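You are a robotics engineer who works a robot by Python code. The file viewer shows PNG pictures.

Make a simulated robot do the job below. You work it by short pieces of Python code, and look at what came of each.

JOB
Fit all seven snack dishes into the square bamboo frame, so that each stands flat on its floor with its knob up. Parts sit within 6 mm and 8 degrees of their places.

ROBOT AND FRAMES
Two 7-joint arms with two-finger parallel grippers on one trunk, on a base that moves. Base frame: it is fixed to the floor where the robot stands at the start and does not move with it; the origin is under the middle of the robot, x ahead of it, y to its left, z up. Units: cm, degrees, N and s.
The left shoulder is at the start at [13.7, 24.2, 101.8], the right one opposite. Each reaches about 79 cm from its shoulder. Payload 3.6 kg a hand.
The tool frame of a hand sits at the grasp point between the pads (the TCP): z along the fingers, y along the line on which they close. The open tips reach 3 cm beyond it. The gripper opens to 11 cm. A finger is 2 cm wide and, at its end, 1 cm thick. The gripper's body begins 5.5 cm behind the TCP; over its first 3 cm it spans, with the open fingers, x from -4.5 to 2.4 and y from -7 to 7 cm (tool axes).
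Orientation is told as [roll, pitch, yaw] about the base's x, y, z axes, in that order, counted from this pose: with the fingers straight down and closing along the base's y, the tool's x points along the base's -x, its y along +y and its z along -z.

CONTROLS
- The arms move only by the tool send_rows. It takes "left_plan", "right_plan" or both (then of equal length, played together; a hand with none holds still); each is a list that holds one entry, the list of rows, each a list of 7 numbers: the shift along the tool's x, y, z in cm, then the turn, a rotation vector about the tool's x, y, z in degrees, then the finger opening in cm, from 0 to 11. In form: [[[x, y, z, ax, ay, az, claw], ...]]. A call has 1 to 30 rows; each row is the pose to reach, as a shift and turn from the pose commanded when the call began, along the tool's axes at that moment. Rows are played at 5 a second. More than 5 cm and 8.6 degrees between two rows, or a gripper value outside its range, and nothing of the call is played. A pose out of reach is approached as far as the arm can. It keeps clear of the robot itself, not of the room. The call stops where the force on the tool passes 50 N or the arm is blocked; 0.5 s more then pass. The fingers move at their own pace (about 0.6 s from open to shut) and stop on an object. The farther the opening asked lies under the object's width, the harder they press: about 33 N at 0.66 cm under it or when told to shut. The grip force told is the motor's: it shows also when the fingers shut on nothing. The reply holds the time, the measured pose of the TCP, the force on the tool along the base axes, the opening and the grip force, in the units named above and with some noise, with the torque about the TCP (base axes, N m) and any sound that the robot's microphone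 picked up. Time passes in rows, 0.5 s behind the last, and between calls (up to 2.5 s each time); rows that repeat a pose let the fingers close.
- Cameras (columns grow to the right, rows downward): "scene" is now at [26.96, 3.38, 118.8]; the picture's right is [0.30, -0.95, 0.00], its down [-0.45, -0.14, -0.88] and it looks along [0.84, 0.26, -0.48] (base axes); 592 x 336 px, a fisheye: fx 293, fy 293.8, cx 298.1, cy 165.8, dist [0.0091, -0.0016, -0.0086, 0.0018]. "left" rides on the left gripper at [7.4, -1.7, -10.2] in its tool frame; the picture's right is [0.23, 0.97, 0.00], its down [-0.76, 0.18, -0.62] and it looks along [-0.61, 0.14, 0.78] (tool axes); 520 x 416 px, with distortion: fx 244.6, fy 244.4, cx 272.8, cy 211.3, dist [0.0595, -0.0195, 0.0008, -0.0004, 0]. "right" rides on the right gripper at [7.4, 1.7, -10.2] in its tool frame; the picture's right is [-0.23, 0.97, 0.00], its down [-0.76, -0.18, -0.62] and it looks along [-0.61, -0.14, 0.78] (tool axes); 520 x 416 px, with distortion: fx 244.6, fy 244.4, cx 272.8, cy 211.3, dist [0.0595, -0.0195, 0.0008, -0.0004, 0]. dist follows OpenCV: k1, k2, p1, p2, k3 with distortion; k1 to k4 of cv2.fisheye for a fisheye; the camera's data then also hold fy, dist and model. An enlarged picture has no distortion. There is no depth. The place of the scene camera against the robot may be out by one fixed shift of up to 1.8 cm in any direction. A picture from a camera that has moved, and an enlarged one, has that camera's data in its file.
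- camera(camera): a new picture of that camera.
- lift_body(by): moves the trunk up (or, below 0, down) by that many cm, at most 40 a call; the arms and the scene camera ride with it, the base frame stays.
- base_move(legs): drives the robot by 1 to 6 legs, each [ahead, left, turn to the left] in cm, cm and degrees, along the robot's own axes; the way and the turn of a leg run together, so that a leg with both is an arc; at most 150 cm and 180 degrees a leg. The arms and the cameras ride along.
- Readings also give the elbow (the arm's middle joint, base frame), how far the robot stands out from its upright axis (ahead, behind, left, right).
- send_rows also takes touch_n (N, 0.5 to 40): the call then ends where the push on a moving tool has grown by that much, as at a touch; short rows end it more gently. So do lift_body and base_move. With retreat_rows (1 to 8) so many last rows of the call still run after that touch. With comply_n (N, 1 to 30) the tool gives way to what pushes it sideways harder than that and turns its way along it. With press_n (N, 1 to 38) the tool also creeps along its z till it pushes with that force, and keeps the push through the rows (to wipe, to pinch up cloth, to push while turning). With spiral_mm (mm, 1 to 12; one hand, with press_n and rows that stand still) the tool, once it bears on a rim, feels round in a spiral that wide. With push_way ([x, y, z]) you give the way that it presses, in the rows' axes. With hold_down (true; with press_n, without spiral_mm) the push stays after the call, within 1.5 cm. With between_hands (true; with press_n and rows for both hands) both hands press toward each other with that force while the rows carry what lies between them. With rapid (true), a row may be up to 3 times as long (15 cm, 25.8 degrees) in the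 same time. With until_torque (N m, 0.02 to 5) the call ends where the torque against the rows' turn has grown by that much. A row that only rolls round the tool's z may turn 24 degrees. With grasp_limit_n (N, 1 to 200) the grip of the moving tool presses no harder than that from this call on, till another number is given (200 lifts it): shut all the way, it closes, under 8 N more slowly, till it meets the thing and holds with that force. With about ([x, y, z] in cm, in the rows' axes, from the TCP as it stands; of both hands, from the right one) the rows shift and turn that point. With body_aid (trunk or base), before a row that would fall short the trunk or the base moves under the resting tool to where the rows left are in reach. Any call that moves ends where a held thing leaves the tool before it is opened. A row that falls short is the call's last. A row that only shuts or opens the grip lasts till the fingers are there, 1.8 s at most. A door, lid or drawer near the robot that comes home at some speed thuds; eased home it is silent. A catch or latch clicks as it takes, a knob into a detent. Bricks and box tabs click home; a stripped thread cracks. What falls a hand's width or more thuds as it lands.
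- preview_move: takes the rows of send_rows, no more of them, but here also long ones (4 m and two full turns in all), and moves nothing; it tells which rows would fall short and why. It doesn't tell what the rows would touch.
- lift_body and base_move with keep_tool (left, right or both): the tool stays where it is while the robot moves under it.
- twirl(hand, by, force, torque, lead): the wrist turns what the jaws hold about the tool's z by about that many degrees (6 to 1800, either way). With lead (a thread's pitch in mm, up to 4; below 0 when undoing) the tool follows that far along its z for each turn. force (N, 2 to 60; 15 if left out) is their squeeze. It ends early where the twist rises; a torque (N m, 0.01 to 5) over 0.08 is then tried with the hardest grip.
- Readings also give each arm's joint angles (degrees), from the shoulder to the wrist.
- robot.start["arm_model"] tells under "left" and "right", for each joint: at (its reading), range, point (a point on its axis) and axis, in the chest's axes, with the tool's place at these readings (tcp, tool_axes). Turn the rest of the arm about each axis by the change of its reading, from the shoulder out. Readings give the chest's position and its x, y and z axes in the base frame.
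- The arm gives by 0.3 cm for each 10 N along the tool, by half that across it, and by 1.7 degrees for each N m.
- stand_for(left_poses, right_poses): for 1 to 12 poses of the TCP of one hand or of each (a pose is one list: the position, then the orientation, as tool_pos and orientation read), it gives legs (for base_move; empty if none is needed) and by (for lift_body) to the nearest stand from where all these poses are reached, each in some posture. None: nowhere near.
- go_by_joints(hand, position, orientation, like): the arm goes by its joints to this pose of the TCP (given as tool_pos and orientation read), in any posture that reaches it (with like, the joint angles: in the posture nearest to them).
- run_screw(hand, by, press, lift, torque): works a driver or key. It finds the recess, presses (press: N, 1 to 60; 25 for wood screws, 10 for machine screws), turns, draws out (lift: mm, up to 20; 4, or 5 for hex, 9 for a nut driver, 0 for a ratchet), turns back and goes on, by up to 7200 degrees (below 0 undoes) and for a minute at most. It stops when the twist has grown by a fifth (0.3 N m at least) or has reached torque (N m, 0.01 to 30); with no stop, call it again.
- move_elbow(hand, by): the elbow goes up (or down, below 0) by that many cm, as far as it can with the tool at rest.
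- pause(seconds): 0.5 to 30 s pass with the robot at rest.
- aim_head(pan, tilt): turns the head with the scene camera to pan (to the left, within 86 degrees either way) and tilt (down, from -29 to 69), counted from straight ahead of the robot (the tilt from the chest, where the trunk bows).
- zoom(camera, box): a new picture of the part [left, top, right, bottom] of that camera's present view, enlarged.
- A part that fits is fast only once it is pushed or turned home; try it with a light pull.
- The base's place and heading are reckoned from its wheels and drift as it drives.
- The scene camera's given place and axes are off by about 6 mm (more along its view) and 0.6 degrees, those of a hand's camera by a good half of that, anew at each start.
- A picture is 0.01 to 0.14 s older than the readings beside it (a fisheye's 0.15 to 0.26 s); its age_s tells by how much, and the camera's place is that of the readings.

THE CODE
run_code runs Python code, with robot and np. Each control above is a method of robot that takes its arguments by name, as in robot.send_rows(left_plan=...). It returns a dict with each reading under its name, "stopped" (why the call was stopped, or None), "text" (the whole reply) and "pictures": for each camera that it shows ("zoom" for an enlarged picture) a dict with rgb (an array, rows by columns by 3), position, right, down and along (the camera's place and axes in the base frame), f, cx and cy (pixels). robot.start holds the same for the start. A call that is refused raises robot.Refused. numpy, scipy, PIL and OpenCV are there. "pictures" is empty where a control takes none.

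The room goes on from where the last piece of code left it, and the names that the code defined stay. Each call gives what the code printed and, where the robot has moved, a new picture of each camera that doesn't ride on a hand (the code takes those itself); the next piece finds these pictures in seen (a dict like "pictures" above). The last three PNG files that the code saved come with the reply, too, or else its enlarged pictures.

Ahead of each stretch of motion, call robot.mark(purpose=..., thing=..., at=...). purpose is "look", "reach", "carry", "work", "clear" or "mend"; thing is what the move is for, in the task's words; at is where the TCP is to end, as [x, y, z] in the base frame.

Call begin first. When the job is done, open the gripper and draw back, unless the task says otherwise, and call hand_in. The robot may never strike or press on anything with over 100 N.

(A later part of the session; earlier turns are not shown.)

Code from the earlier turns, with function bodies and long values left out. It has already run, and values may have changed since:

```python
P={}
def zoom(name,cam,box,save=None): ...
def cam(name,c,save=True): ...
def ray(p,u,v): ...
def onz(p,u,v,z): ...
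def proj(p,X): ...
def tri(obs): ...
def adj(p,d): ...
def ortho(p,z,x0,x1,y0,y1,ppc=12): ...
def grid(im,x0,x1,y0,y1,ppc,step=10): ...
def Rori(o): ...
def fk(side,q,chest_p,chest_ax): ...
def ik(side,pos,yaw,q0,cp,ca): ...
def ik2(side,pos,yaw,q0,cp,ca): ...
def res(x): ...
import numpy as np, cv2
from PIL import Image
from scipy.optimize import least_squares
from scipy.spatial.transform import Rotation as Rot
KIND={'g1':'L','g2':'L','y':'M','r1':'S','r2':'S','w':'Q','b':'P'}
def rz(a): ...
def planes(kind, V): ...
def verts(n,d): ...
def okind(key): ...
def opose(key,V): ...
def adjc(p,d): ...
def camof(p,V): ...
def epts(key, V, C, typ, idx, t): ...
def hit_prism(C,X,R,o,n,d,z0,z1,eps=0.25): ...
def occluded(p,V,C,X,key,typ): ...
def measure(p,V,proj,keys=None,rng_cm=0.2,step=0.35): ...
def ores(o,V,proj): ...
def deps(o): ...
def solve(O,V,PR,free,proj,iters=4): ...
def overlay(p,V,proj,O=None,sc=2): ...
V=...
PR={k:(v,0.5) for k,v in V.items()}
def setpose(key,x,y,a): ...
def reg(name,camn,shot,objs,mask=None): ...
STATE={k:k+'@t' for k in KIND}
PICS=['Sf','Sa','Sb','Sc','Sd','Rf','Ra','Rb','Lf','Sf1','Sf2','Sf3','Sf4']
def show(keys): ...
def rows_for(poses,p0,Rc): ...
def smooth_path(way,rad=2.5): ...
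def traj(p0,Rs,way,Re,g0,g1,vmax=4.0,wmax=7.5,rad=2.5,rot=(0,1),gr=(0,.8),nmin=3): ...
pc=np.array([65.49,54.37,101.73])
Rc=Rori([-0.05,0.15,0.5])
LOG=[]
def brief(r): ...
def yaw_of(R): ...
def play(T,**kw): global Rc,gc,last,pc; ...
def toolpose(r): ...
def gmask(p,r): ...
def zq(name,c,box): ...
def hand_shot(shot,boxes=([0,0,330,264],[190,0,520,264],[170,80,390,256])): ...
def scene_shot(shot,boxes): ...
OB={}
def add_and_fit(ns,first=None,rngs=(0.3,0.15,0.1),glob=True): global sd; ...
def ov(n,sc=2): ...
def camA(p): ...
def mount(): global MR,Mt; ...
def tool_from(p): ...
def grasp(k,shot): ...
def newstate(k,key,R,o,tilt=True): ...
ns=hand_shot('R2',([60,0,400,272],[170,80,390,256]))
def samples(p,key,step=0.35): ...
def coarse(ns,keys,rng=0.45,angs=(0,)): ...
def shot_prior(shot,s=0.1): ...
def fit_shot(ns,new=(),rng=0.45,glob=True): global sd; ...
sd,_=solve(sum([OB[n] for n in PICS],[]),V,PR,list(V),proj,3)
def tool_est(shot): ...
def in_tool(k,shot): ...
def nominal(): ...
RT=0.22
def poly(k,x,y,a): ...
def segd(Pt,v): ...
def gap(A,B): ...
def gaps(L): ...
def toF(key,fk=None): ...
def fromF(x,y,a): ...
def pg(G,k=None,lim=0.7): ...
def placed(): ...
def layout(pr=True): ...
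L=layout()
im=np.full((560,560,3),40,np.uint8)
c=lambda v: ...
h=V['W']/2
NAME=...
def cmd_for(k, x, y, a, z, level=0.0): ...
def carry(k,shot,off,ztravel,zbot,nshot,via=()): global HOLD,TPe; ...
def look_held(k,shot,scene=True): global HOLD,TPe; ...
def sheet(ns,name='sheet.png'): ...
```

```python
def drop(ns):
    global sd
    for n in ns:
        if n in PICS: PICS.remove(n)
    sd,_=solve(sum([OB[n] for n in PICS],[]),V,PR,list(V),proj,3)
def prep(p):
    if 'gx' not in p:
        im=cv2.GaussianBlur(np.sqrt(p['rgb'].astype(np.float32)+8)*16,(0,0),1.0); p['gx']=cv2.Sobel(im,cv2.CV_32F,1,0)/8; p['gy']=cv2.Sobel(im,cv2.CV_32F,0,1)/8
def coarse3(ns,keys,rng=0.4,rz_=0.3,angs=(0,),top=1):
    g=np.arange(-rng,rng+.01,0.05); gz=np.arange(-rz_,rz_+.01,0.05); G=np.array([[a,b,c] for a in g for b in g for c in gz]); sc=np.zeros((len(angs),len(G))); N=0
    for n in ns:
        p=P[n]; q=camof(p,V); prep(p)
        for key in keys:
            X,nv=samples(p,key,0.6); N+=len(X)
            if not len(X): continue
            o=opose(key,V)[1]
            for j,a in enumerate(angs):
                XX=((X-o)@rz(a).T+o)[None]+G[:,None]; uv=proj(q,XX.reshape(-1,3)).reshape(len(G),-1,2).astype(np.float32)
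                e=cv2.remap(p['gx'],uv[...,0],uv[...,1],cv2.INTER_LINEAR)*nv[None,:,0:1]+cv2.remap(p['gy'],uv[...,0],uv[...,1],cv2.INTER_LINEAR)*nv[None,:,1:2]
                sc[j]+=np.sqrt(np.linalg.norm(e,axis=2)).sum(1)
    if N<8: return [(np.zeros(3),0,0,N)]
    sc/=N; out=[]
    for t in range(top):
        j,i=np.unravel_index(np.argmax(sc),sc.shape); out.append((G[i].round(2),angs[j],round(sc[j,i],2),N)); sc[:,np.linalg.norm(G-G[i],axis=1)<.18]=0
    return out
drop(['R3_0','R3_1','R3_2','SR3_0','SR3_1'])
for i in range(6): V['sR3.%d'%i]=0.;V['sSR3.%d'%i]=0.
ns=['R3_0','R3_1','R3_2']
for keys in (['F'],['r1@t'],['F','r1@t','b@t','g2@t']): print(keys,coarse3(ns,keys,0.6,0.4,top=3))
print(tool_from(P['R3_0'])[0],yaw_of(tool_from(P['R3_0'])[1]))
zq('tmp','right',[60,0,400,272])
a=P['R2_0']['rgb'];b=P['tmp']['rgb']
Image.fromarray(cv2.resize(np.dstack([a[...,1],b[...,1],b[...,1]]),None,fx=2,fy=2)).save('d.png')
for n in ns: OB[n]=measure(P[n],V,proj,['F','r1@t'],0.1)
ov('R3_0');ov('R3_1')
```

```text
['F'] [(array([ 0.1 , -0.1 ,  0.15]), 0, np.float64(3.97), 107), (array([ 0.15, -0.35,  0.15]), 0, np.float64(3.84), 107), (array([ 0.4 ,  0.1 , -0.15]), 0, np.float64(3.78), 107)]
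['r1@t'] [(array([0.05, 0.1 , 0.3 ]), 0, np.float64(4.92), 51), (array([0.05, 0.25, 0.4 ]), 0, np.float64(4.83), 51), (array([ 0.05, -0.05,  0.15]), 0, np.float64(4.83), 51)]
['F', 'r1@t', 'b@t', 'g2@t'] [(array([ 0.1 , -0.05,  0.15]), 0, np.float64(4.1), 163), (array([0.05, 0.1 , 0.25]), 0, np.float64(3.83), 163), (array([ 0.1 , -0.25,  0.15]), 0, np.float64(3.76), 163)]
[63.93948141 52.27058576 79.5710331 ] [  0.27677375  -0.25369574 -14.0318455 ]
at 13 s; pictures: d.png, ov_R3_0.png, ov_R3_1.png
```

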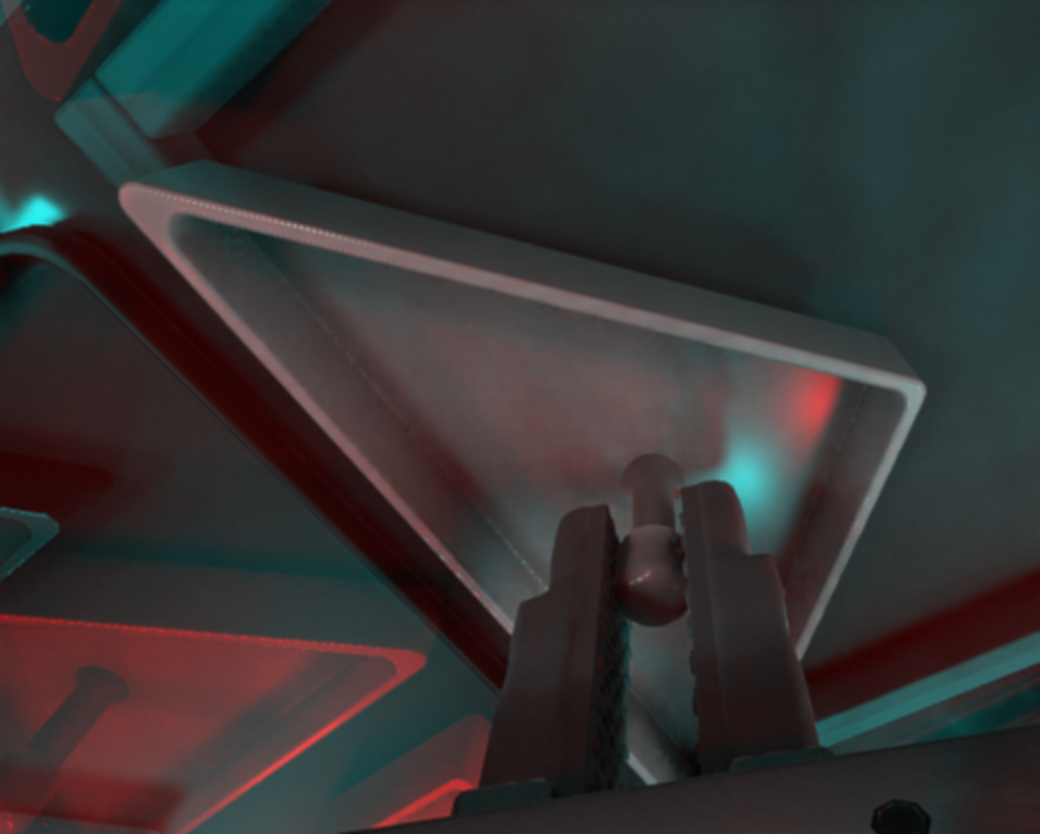

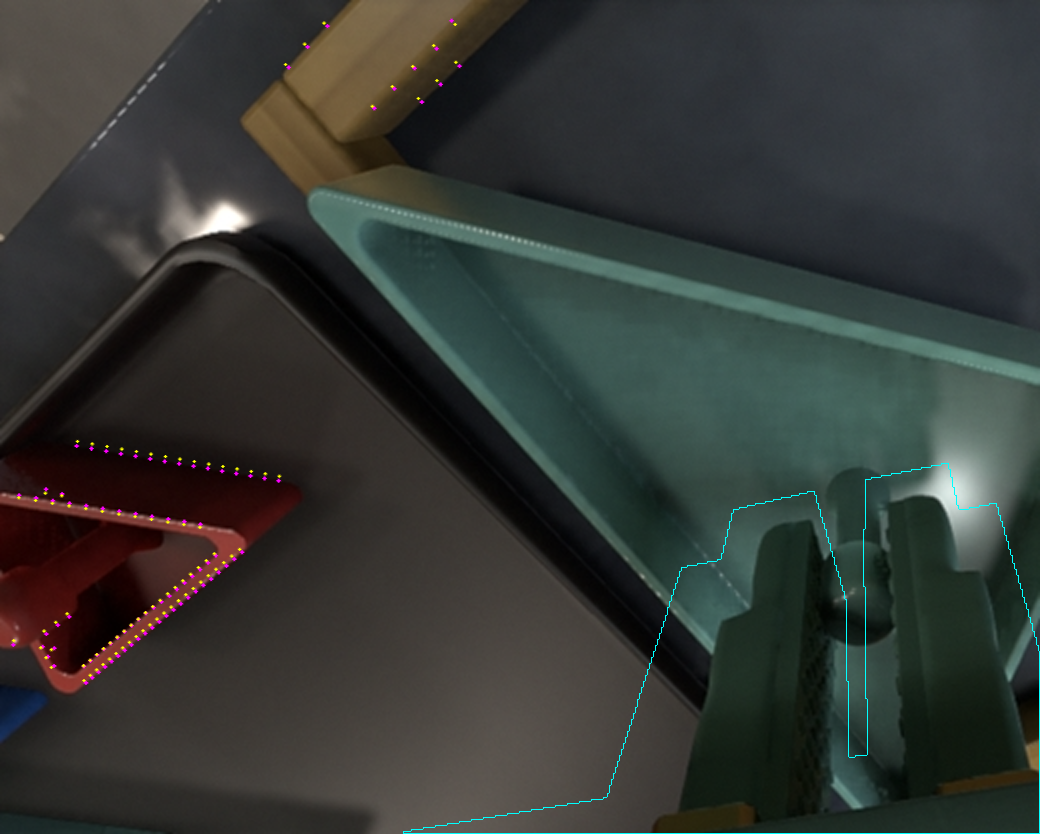

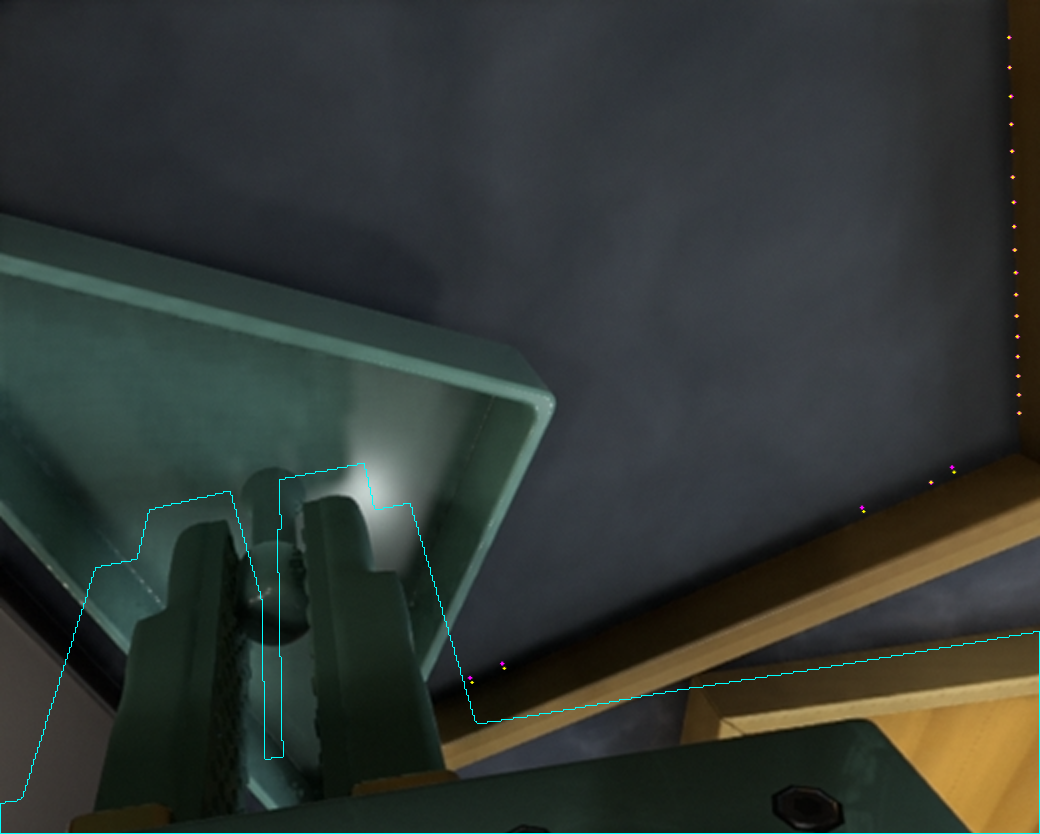

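```python
def fit_hand(ns,k=None,glob=True):
    global sd
    p=P[ns[0]]; shot=p['shot']; key=STATE[k] if k else None; static=[o for o in p['objs'] if o!=key]
    tp,R=tool_from(p); est=(2*pc+tp+np.array(last['right_tool_pos']))/4; A=camA(p); d0=A.T@(est-tp)
    for i in range(6):
        V['s%s.%d'%(shot,i)]=d0[i] if i<3 else 0.; PR['s%s.%d'%(shot,i)]=(V['s%s.%d'%(shot,i)],0.07 if i<3 else 0.15)
    d,_,sc,N=coarse3(ns,static,0.25,0.2)[0]
    if N<25: d=d*0
    dc=d0-A.T@d
    for i in range(3): V['s%s.%d'%(shot,i)]=dc[i]
    fs=['s%s.%d'%(shot,i) for i in range(6)]
    if N>=8:
        for rg in(0.14,0.1): solve(sum([measure(P[n],V,proj,static,rg) for n in ns],[]),V,PR,fs,proj,3)
    msg='coarse cam %s n=%d'%((-d).round(2),N)
    if k:
        te,Re=tool_est(shot); newstate(k,key,Re@HOLD[0],te+Re@HOLD[1])
        PR[key+'.z']=(V[key+'.z'],.3);PR[key+'.rx']=(V[key+'.rx'],.7);PR[key+'.ry']=(V[key+'.ry'],.7)
        d,a,sc,N=coarse3(ns,[key],0.2,0.0,np.arange(-3,3.1,.75))[0]; V[key+'.x']+=d[0];V[key+'.y']+=d[1];V[key+'.a']+=a; msg+='; %s %s %.1f n=%d'%(key,d.round(2),a,N)
    print(msg)
    add_and_fit(ns,first=([key] if k else [])+['s'+shot],rngs=(0.12,0.1,0.08),glob=glob)
    te,Re=tool_est(shot); print('tool est - cmd',(te-pc).round(2),(yaw_of(Re)-yaw_of(Rc)).round(2))
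def look_held(k,shot,scene=True):
    global TPe,HOLD
    key=k+'@h'+shot; newstate(k,key,Rc@HOLD[0],pc+Rc@HOLD[1])
    ns=hand_shot(shot); fit_hand(ns,k)
    if scene:
        u,v=proj(adjc(seen['scene'],np.array([V['cS.%d'%i] for i in range(6)])),opose(key,V)[1])[0]
        n2=scene_shot('S'+shot,[[120,128,306,314],[u-55,min(v,280)-55,u+55,min(v,280)+55]]); add_and_fit(n2,rngs=(0.12,0.08))
    TPe=tool_est(shot)[0]; H2=in_tool(k,shot)
    print('in tool',H2[1].round(2),'slip',(H2[1]-HOLD[1]).round(2),np.degrees(Rot.from_matrix(H2[0]@HOLD[0].T).as_rotvec()).round(2),'tool est',TPe.round(2)); HOLD=H2
    show([key+'.'+a for a in('z','rx','ry')]+['zF','zP','zT','W'])
    if scene:
        cur=toF(key); print('in frame',np.round(cur,2).tolist(),'target',np.round(L[k],2).tolist()); pg(gaps({**placed(),k:cur}),k)
STATE['g1']='g1@h0'; HOLD=in_tool('g1','R2')
look_held('g1','R3')
sheet(['R3_0','R3_1']); sheet(['SR3_0','SR3_1'],'sheet2.png'); show(['dF','h','hF','tF','rF'])
```

```text
coarse cam [-0.05  0.05 -0.05] n=155; g1@hR3 [-0. -0. -0.] 0.0 n=213
fit med 0.23 {'R3_0': 0.31, 'R3_1': 0.14, 'R3_2': 0.12}
tool est - cmd [-0.02  0.08  0.07] [ 0.35 -0.19 -0.27]
fit med 0.23 {'SR3_0': 0.13, 'SR3_1': 0.19}
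in tool [-0.02  0.13  3.39] slip [ 0.08  0.02 -0.03] [0.08 0.04 0.  ] tool est [63.89 52.32 79.42]
g1@hR3.z=76.033(0.178)  g1@hR3.rx=0.275(0.358)  g1@hR3.ry=-0.362(0.284)  zF=72.677(0.181)  zP=73.379(0.000)  zT=72.620(0.181)  W=20.162(0.067)
in frame [0.09, -5.48, -90.18] target [0.12, -5.93, -90.0]
gaps mm: g1-far 5.0, g1-near 6.6, g1-right 5.0
dF=1.775(0.020)  h=2.523(0.017)  hF=2.833(0.035)  tF=1.191(0.014)  rF=0.081(0.027)
at 13 s; pictures: sheet.png, sheet2.png
```

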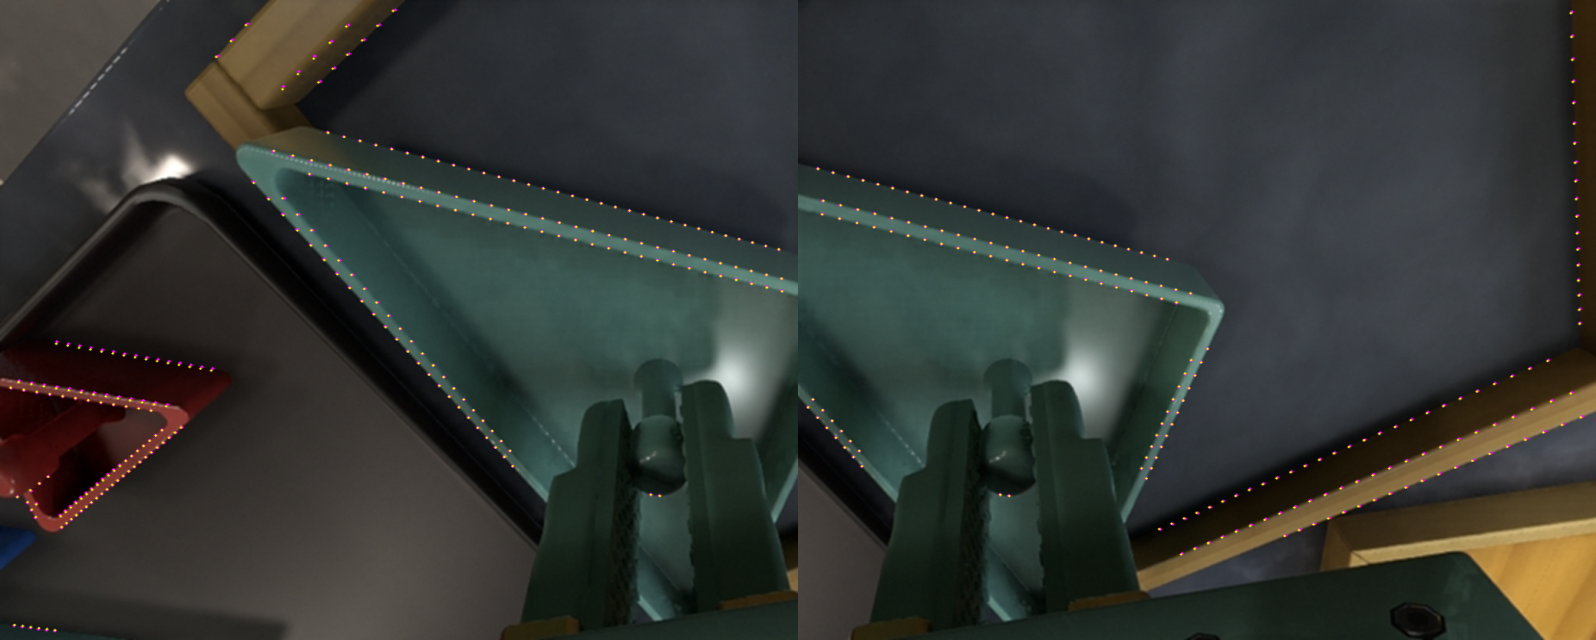

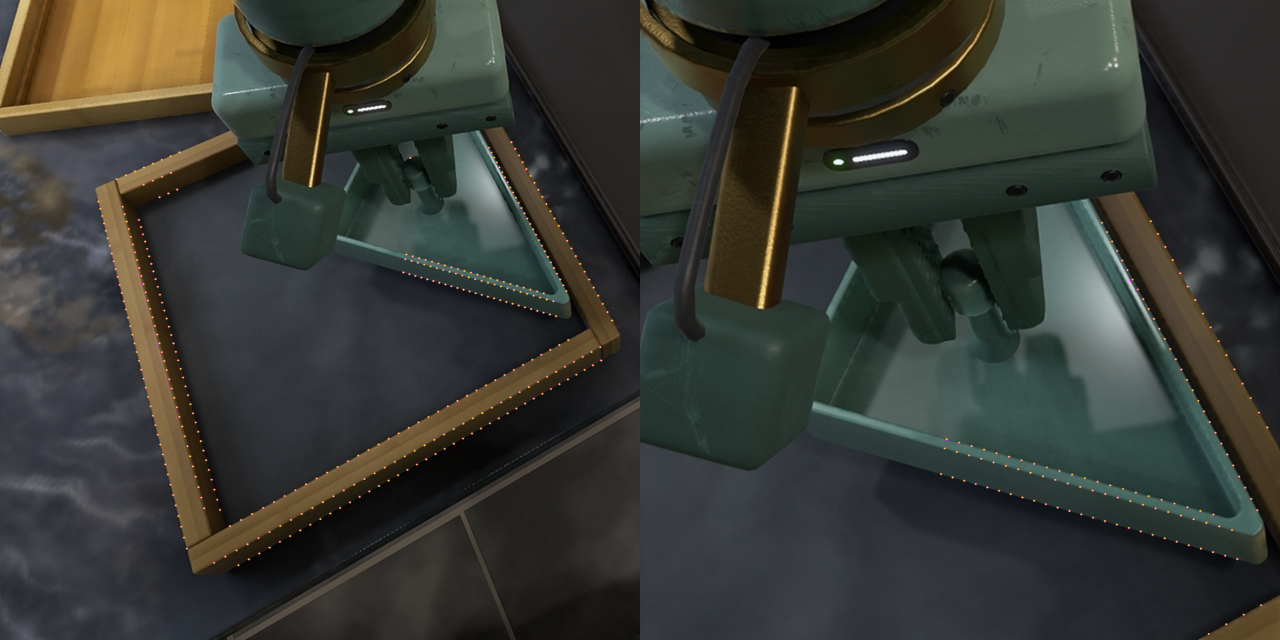

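```python
def lower(k,shot,nshot,entry=(0,0),over=0.12,keep=0.5):
    t=L[k]; zP=V['zP'] if placed() else V['zF']-V['dF']+V['h']
    top=(V['zP'] if placed() else V['zF'])
    z0=V[STATE[k]+'.z']; e=(TPe-pc)*(1-keep); e[2]=0
    pe,Re=cmd_for(k,*fromF(t[0]+entry[0],t[1]+entry[1],t[2]),top+V['h']+0.3)
    p2,_=cmd_for(k,*fromF(t[0]+entry[0],t[1]+entry[1],t[2]),V['zF']+V['h']-0.4)
    p3,_=cmd_for(k,*fromF(*t),zP+0.35)
    p4,_=cmd_for(k,*fromF(*t),zP-over)
    K=np.array([pc,pe+e,p2+e,p3+e,p4+e]); zs=[]; z=pc[2]
    while z>K[-1,2]+1e-6:
        z=max(K[-1,2],z-(0.25 if (not zs or z-K[-1,2]<0.95) else 0.42) if z-K[-1,2]>0.45 else z-0.15); zs.append(z)
    rv=Rot.from_matrix(Re@Rc.T).as_rotvec()
    T=[(np.array([np.interp(-z,-K[:,2],K[:,i]) for i in range(3)]),Rot.from_rotvec(rv*min(1,(j+1)/2)).as_matrix()@Rc,0) for j,z in enumerate(zs)]
    r=play(T,touch_n=5)
    look_held(k,nshot); return r
lower('g1','R3','R4',entry=(0,0.3))
sheet(['R4_0','R4_1']); sheet(['SR4_0','SR4_1'],'sheet2.png')
```

```text
cmd [63.96 51.82 76.62] [  0.    0.  -13.5]
t 15.2 stopped: stopped in row 9 (right hand): the force on the tool changed by as much as was asked; the commanded pose now lies on the row's line, as far along as the tool got pos [64.03, 51.89, 76.83] ori [0.1, -0.1, -13.5] F [0.9, -0.3, -1.0] M [0.01, -0.11, -0.04] grip 1.3 32.8 q [115.0, 14.5, -106.9, 108.6, -115.2, 87.4, -98.3] chest [29.94, 53.14, 102.47]
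   >> right joints allow a turn about the tool's z of: [300.0, -80.0]
   >> stopped in row 9 (right hand): the force on the tool changed by as much as was asked; the commanded pose now lies on the row's line, as far along as the tool got
coarse cam [0.05 0.   0.05] n=90; g1@hR4 [-0. -0. -0.] 0.0 n=211
fit med 0.22 {'R4_0': 0.17, 'R4_1': 0.12, 'R4_2': 0.13}
tool est - cmd [0.01 0.02 0.07] [0.06 0.14 0.04]
fit med 0.21 {'SR4_0': 0.13, 'SR4_1': 0.17}
in tool [-0.03  0.13  3.38] slip [-0.01 -0.   -0.01] [-0.04 -0.22 -0.12] tool est [64.05 51.91 76.9 ]
g1@hR4.z=73.516(0.154)  g1@hR4.rx=0.211(0.393)  g1@hR4.ry=-0.270(0.313)  zF=72.664(0.155)  zP=73.379(0.000)  zT=72.611(0.155)  W=20.177(0.063)
in frame [0.2, -5.91, -89.56] target [0.12, -5.93, -90.0]
gaps mm: g1-far 3.6, g1-right 0.4
at 15 s; pictures: scene, sheet.png, sheet2.png
```

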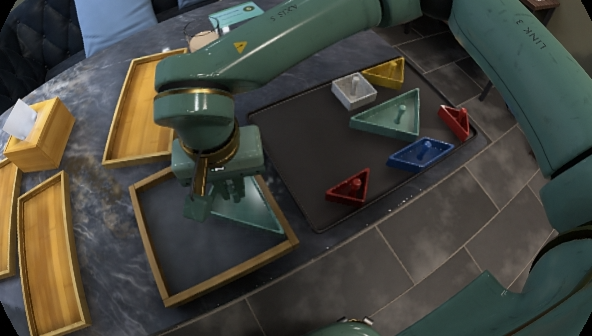

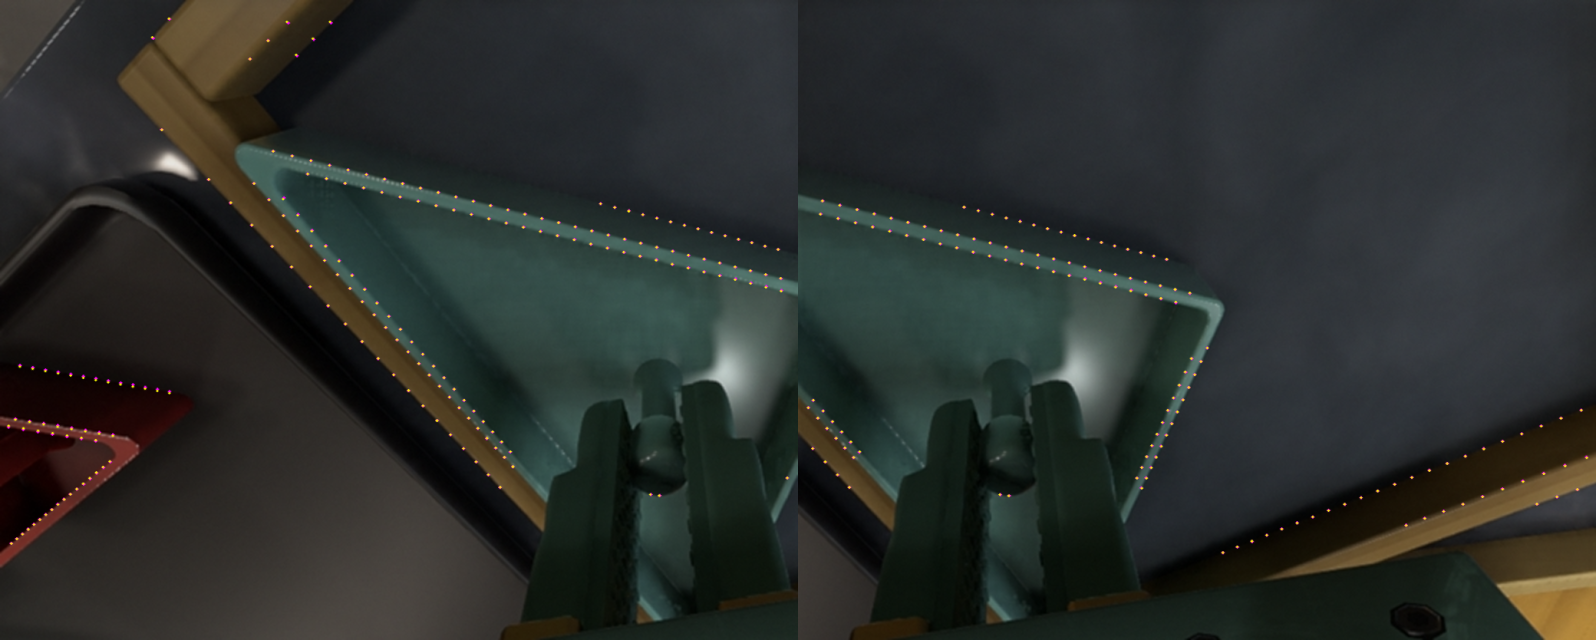

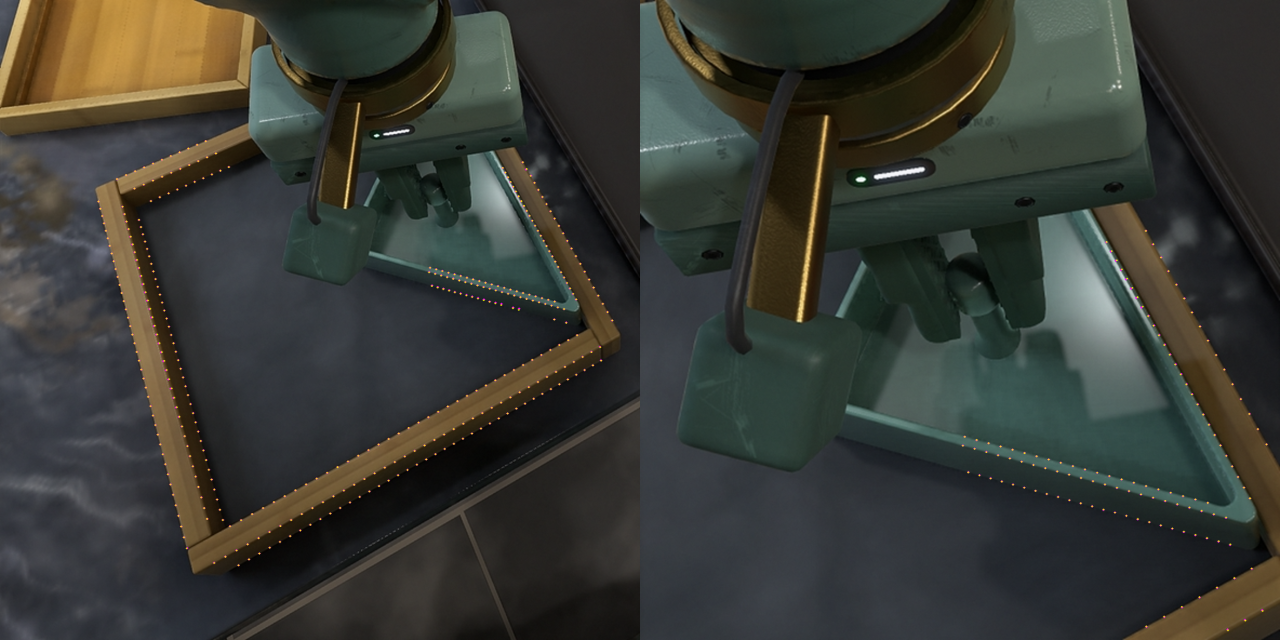

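```python
pc=np.array([LOG[-1][0][0],LOG[-1][0][1],76.84]); Rc=LOG[-1][1]
def play(T,**kw):
    global pc,Rc,gc,last
    p0,Rs=pc,Rc
    r=robot.send_rows(right_plan=[rows_for(T,pc,Rc)],**kw)
    pc,Rc,gc=T[-1]; last=r; LOG.append((pc.copy(),Rc.copy(),r))
    if r['stopped']:
        m=np.array(r['right_tool_pos']); best=9e9; TT=[(p0,Rs,0)]+T
        for a,b in zip(TT[:-1],TT[1:]):
            ab=b[0]-a[0]; t=np.clip((m-a[0])@ab/(ab@ab+1e-9),0,1); q=a[0]+t*ab
            if np.linalg.norm(q-m)<best: best=np.linalg.norm(q-m); pc=q; Rc=Rot.from_rotvec(t*Rot.from_matrix(b[1]@a[1].T).as_rotvec()).as_matrix()@a[1]
    print('cmd',pc.round(2),yaw_of(Rc).round(1)); brief(r)
    return r
GOFF=np.array([0.0,0.12,3.4])
FB=[[120,145,220,245],[190,125,290,225],[210,185,310,285],[130,215,230,315]]
def release(k,trim=(0,0,0,0)):
    key=STATE[k]; Ro,o=opose(key,V)
    robot.mark(purpose='clear',thing=NAME[k],at=(pc+[0,0,4]).tolist())
    d=rz(V[STATE['F']+'.a'])@np.array(trim[:3],float); p=pc+d; R=rz(trim[3])@Rc
    T=([(p,R,0),(p,R,0)] if any(trim) else [])+[(p,R,3.2)]
    play(T); newstate(k,k+'@p',rz(trim[3])@Ro,o+d,tilt=False)
def reach(k,yaw,shot,ztravel=82.5):
    R1=Rori([0,0,yaw]); tg=opose(STATE[k],V)[1]-R1@GOFF+[0,0,3.3]
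    Lh=np.linalg.norm((tg-pc)[:2]); up=ztravel-pc[2]; dn=ztravel-tg[2]; tot=Lh+up+dn
    T=traj(pc,Rc,[[pc[0],pc[1],ztravel],[tg[0],tg[1],ztravel],tg],R1,gc,3.6,vmax=3.8,wmax=7.8,rad=[up-2.8,3],rot=(3/tot,1-1/tot),gr=(.2,.8))
    pv=robot.preview_move(right_plan=[rows_for(T,pc,Rc)])['text']; print(len(T),pv)
    if 'every row is in reach' not in pv: return
    robot.mark(purpose='reach',thing=NAME[k],at=(tg-[0,0,3.3]).tolist())
    play(T)
    ns=hand_shot(shot); fit_hand(ns)
def survey(shot,fresh=()):
    # fresh: dishes (or F) whose pose is measured anew
    for k in fresh:
        old=STATE[k]; key=(k+'@p' if k!='F' else 'F')+shot; setpose(key,V[old+'.x'],V[old+'.y'],V[old+'.a']); STATE[k]=key
    ns=scene_shot(shot,FB+[[300,60,480,220]]); add_and_fit(ns,first=[v for v in STATE.values() if '@p' in v]+['s'+shot],rngs=(0.15,0.1,0.08)); add_and_fit(ns,rngs=(0.08,))
    N=nominal(); print({k:(np.array(v)-N[k]).round(2).tolist() for k,v in placed().items()}); pg(gaps(placed())); show(['zP','zF','zT','W','dF','h'])
    return ns
release('g1',(-0.06,0,-0.08,-0.3))
reach('g2',-20,'R5')
ns=survey('S5'); sheet(ns[1:3]+ns[4:]); sheet(['R5_0','R5_1'],'sheet2.png')
```

```text
cmd [63.9  51.81 76.76] [  0.    0.  -13.8]
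t 16.1 stopped: None pos [64.0, 51.96, 76.97] ori [0.0, -0.1, -13.7] F [0.6, -0.1, 0.1] M [-0.01, 0.02, 0.01] grip 3.16 0.1 q [114.9, 14.4, -107.0, 108.7, -115.3, 87.4, -97.9] chest [29.94, 53.14, 102.48]
   >> right_mean force: [0.0, 0.06, 0.63]
   >> right joints allow a turn about the tool's z of: [300.0, -80.0]
16 every row is in reach
cmd [67.28 17.38 79.31] [  0.   0. -20.]
t 19.7 stopped: None pos [67.24, 17.57, 79.39] ori [0.1, 0.2, -19.8] F [-0.4, -0.2, 0.6] M [0.04, 0.02, 0.0] grip 3.52 0.0 q [128.8, 70.7, -119.8, 114.8, -116.0, 92.1, -144.8] chest [29.92, 53.12, 102.48]
   >> right joints allow a turn about the tool's z of: [320.0, -30.0]
coarse cam [ 0.   -0.05  0.  ] n=445
fit med 0.22 {'R5_0': 0.6, 'R5_1': 0.24, 'R5_2': 0.19}
tool est - cmd [-0.01  0.05  0.04] [0.17 0.2  0.11]
fit med 0.23 {'S5_0': 0.12, 'S5_1': 0.19, 'S5_2': 0.3, 'S5_3': 0.24, 'S5_4': 0.32}
fit med 0.23 {'S5_0': 0.12, 'S5_1': 0.2, 'S5_2': 0.31, 'S5_3': 0.24, 'S5_4': 0.31}
{'g1': [0.1, -0.07, -0.07]}
gaps mm: g1-far 5.0, g1-near 6.8, g1-right 0.7
zP=73.548(0.157)  zF=72.675(0.152)  zT=72.621(0.152)  W=20.163(0.047)  dF=1.778(0.016)  h=2.517(0.014)
at 20 s; pictures: scene, sheet.png, sheet2.png
```

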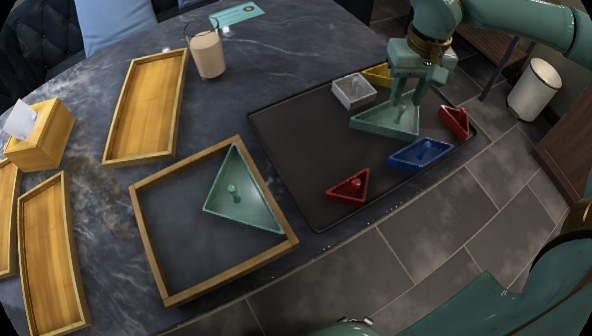

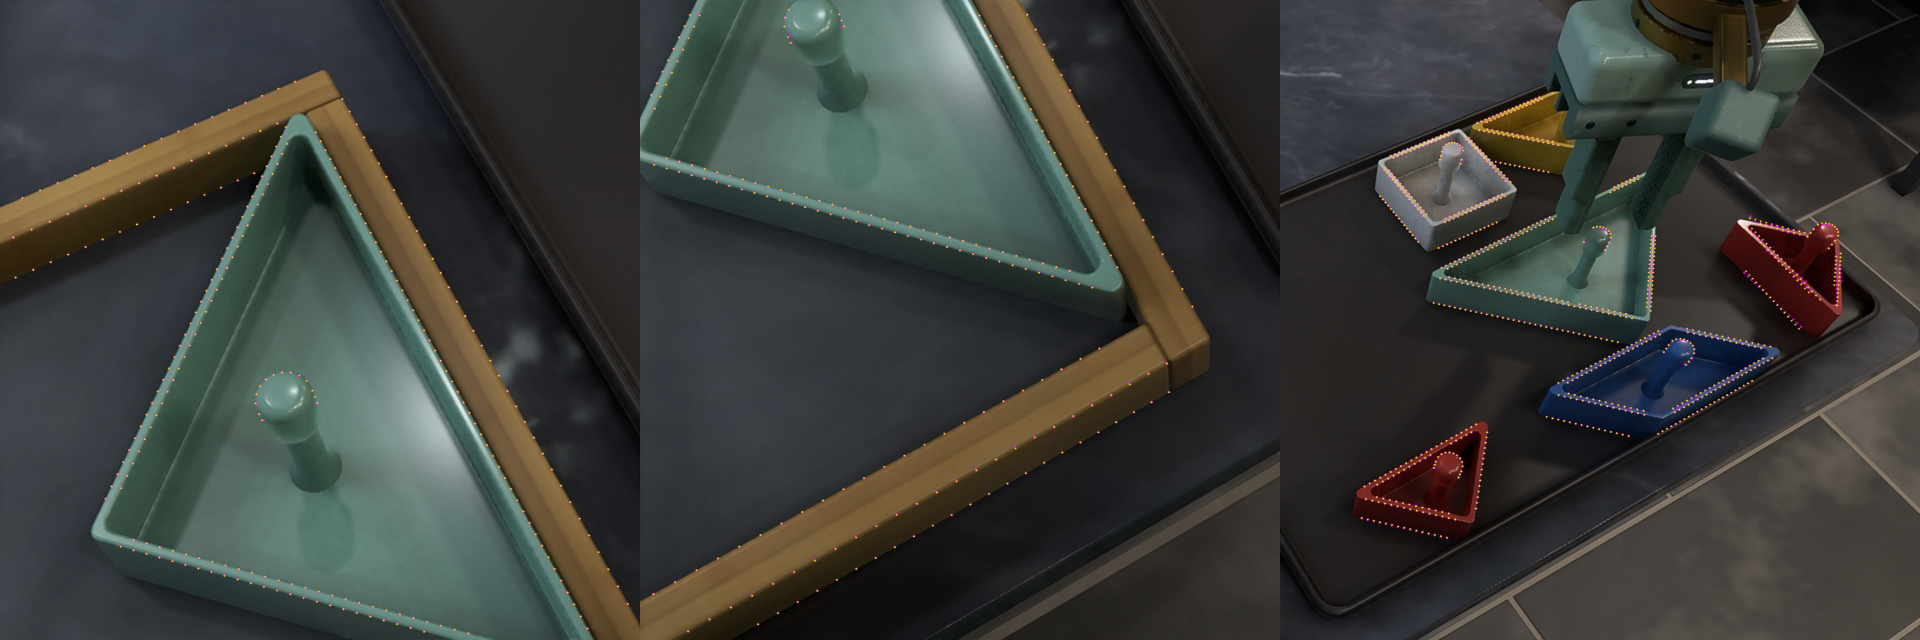

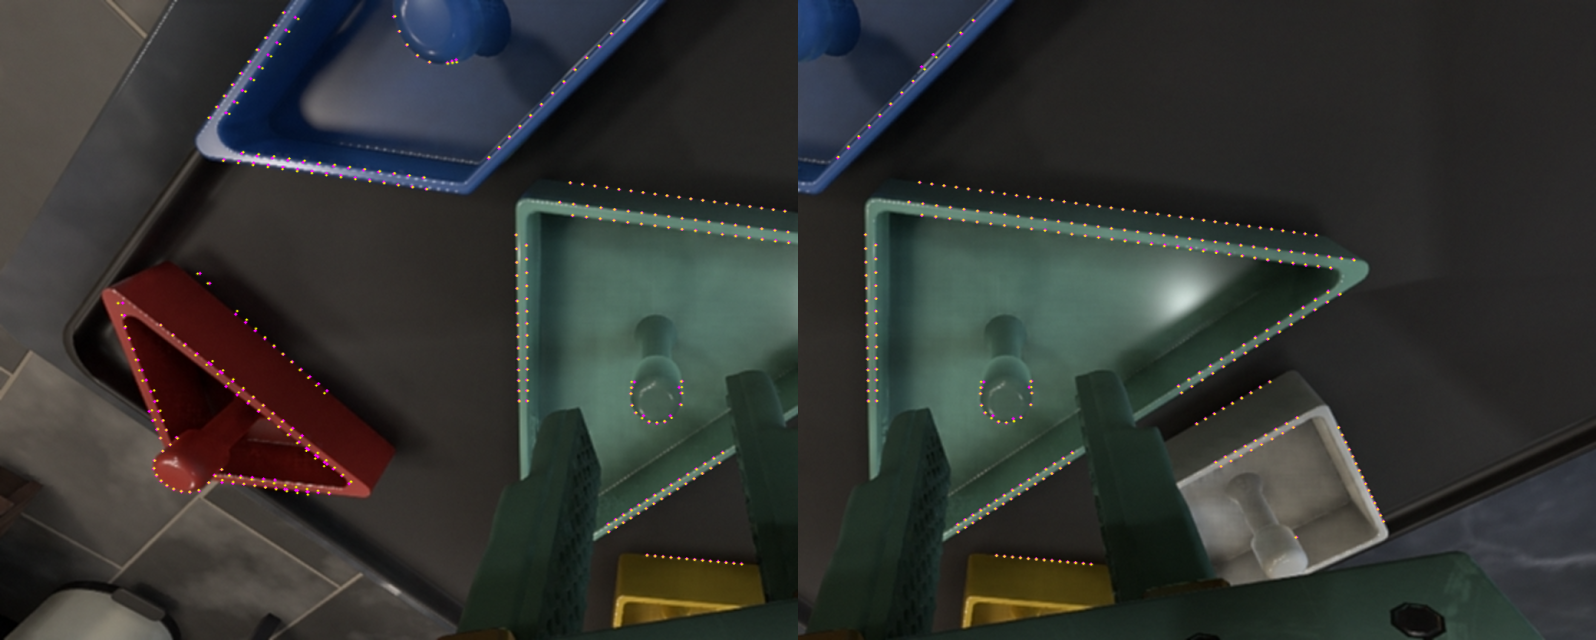

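```python
def remeasure(rngs=(0.1,0.08)):
    global sd
    for rg in rngs:
        for n in PICS: OB[n]=measure(P[n],V,proj,rng_cm=rg)
        sd,med=solve(sum([OB[n] for n in PICS],[]),V,PR,list(V),proj,2)
    print('med',med)
def reinit(key):
    ns=[n for n in PICS if key in P[n]['objs']]
    d,a,sc,N=coarse3(ns,[key],0.35,0,np.arange(-5,5.1,.5))[0]; print(key,d,a,sc,N); V[key+'.x']+=d[0];V[key+'.y']+=d[1];V[key+'.a']+=a
def perobj(ns):
    out={}
    for n in ns:
        for o in OB[n]: out.setdefault(o['key'],[]).append(ores(o,V,proj))
    print({k:(round(float(np.median(abs(np.concatenate(v)))),2),len(np.concatenate(v))) for k,v in out.items()})
for key in ('r2@t','b@t','w@t','y@t','r1@t'): reinit(key)
remeasure((0.12,0.1,0.08)); perobj(PICS); perobj(['R5_0','R5_1'])
show([k for k in V if k[0]!='s' and '@h' not in k and k[:2]!='cL'])
sheet(['R5_0','R5_1'],'sheet2.png'); ov('Sc')
```

```text
r2@t [-0. -0.  0.] 4.5 5.33 201
b@t [-0. -0.  0.] 0.0 4.72 412
w@t [-0. -0.  0.] 0.0 5.5 383
y@t [-0. -0.  0.] 0.0 5.61 295
r1@t [-0. -0.  0.] 0.0 4.64 260
med 0.23533365783495333
{'g1@t': (0.19, 1441), 'F': (0.17, 2621), 'g2@t': (0.31, 2096), 'y@t': (0.3, 530), 'r1@t': (0.58, 518), 'w@t': (0.25, 704), 'b@t': (0.38, 750), 'r2@t': (0.53, 396), 'g1@h0': (0.17, 287), 'g1@hR3': (0.13, 567), 'g1@hR4': (0.15, 525), 'g1@p': (0.28, 354)}
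{'g2@t': (0.2, 331), 'y@t': (0.35, 26), 'r2@t': (0.68, 127), 'b@t': (1.24, 81), 'w@t': (0.29, 42)}
dL=4.057(0.010)  dM=2.845(0.009)  dS=1.985(0.007)  dQ=3.454(0.010)  dP1=2.417(0.009)  dP2=3.445(0.012)  W=20.156(0.047)  tF=1.194(0.011)  hF=2.831(0.030)  dF=1.777(0.016)  rF=0.086(0.024)  w=0.265(0.008)  h=2.521(0.014)  rho=0.017(0.016)  kr=0.697(0.005)  kh=2.437(0.042)  ke=0.332(0.065)  zF=72.681(0.152)  zT=72.620(0.152)  zP=73.560(0.157)  koL=-0.002(0.007)  koM=0.008(0.020)  koS=0.013(0.010)  cS.0=-1.358(0.175)  cS.1=-1.167(0.170)  cS.2=-0.868(0.172)  cS.3=0.384(0.047)  cS.4=0.137(0.074)  cS.5=0.043(0.106)  cR.0=-0.009(0.175)  cR.1=-0.051(0.165)  cR.2=-0.142(0.168)  cR.3=0.163(0.074)  cR.4=-0.007(0.092)  cR.5=-0.050(0.105)  F.x=63.414(0.182)  F.y=57.908(0.181)  F.a=4.755(0.116)  g1@t.x=70.411(0.187)  g1@t.y=33.413(0.188)  g1@t.a=-91.514(0.120)  g2@t.x=67.327(0.191)  g2@t.y=17.518(0.195)  g2@t.a=5.205(0.121)  y@t.x=78.743(0.206)  y@t.y=11.264(0.209)  y@t.a=4.795(0.158)  w@t.x=77.464(0.198)  w@t.y=21.966(0.199)  w@t.a=4.199(0.199)  r1@t.x=57.449(0.178)  r1@t.y=33.980(0.180)  r1@t.a=6.285(0.156)  r2@t.x=61.762(0.197)  r2@t.y=4.543(0.204)  r2@t.a=93.836(0.220)  b@t.x=58.349(0.185)  b@t.y=18.289(0.190)  b@t.a=4.756(0.150)  g1@p.x=63.998(0.184)  g1@p.y=51.993(0.181)  g1@p.a=-85.320(0.126)
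at 20 s; pictures: sheet2.png, ov_Sc.png
```

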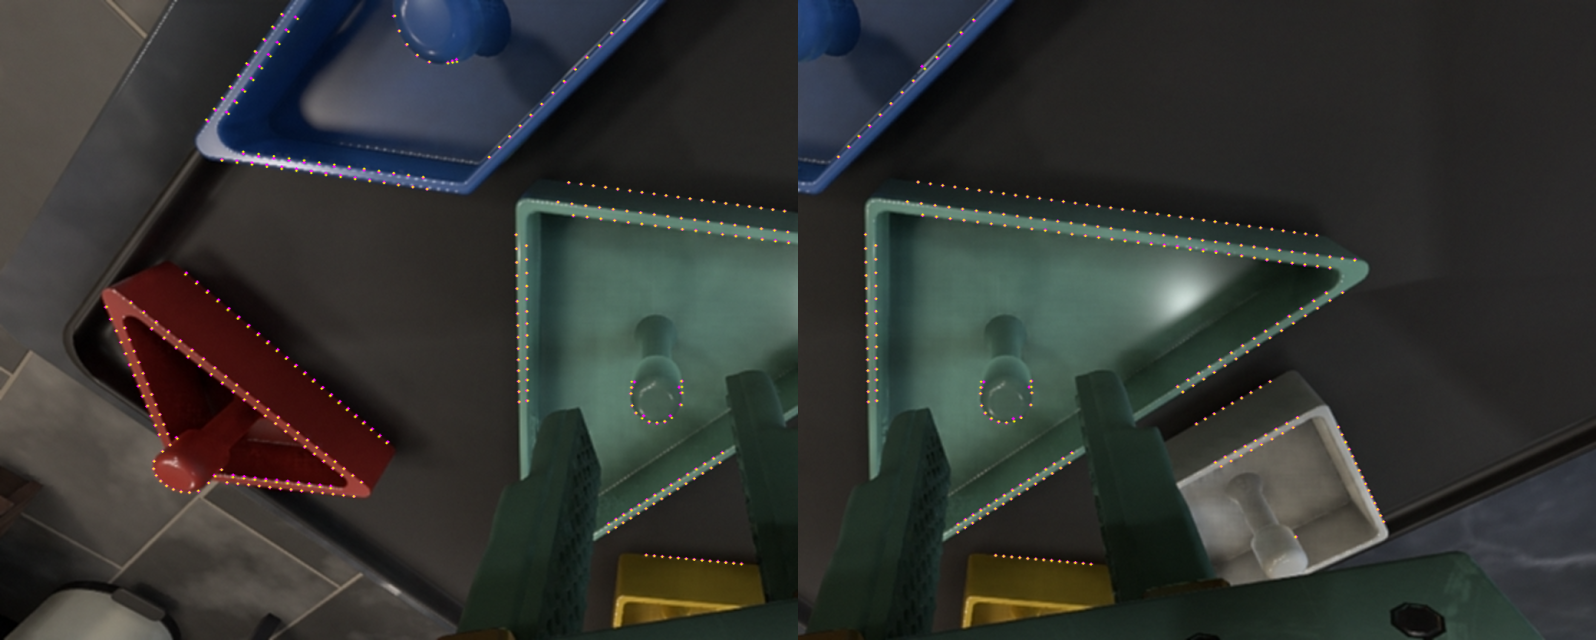

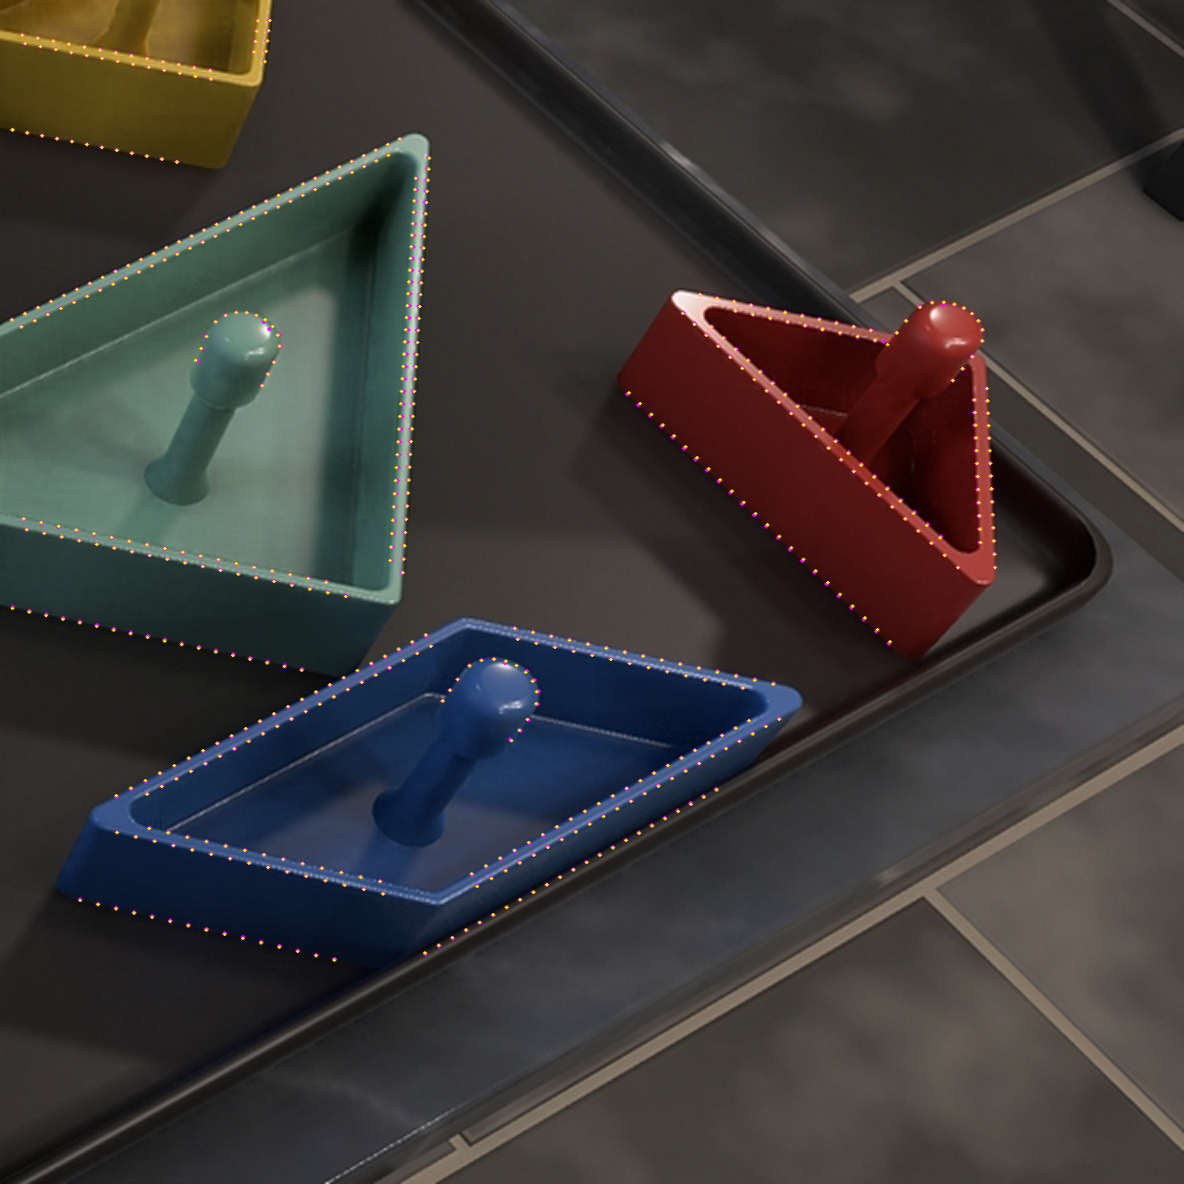

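```python
for key in ['b@t','r2@t','g2@t','w@t']: print(key,coarse3(['R5_0','R5_1'],[key],0.35,0,np.arange(-2,2.1,.5),top=2))
for sh in ['R1','R2','R3','R4']: print(sh,coarse3([sh+'_0'],['r1@t'],0.35,0,top=1),coarse3([sh+'_0'],['b@t'],0.35,0,top=1))
def lines(n,keys=None,sc=2):
    p=P[n]; im=cv2.resize(p['rgb'],None,fx=sc,fy=sc,interpolation=cv2.INTER_CUBIC); im=np.clip((im/255.)**.7*255,0,255).astype(np.uint8); q=camof(p,V)
    for key in keys or p['objs']:
        X,_=samples(p,key,0.3)
        if len(X):
            for a in proj(q,X): cv2.circle(im,tuple(np.round(((a+.5)*sc-.5)*16).astype(int).tolist()),14,(255,255,0),-1,cv2.LINE_AA,4)
    Image.fromarray(im).save('ln_'+n+'.png')
lines('R5_0');lines('R1_0');lines('Rb')
```

```text
b@t [(array([0.25, 0.25, 0.  ]), np.float64(-0.5), np.float64(5.2), 44), (array([-0., -0.,  0.]), np.float64(0.0), np.float64(4.8), 44)]
r2@t [(array([-0.05, -0.  ,  0.  ]), np.float64(0.0), np.float64(4.98), 66), (array([-0.35, -0.  ,  0.  ]), np.float64(0.5), np.float64(4.23), 66)]
g2@t [(array([-0., -0.,  0.]), np.float64(0.0), np.float64(4.88), 179), (array([0.2 , 0.25, 0.  ]), np.float64(0.0), np.float64(3.77), 179)]
w@t [(array([-0., -0.,  0.]), np.float64(0.0), np.float64(5.86), 24), (array([-0.  , -0.25,  0.  ]), np.float64(-0.5), np.float64(4.69), 24)]
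R1 [(array([0., 0., 0.]), 0, 0, 6)] [(array([-0.  , -0.05,  0.  ]), 0, np.float64(3.94), 57)]
R2 [(array([0., 0., 0.]), 0, 0, 6)] [(array([0., 0., 0.]), 0, 0, 0)]
R3 [(array([-0.  ,  0.05,  0.  ]), 0, np.float64(4.76), 51)] [(array([0., 0., 0.]), 0, 0, 1)]
R4 [(array([-0.05, -0.  ,  0.  ]), 0, np.float64(4.53), 26)] [(array([0., 0., 0.]), 0, 0, 0)]
at 20 s; pictures: ln_R5_0.png, ln_R1_0.png, ln_Rb.png
```

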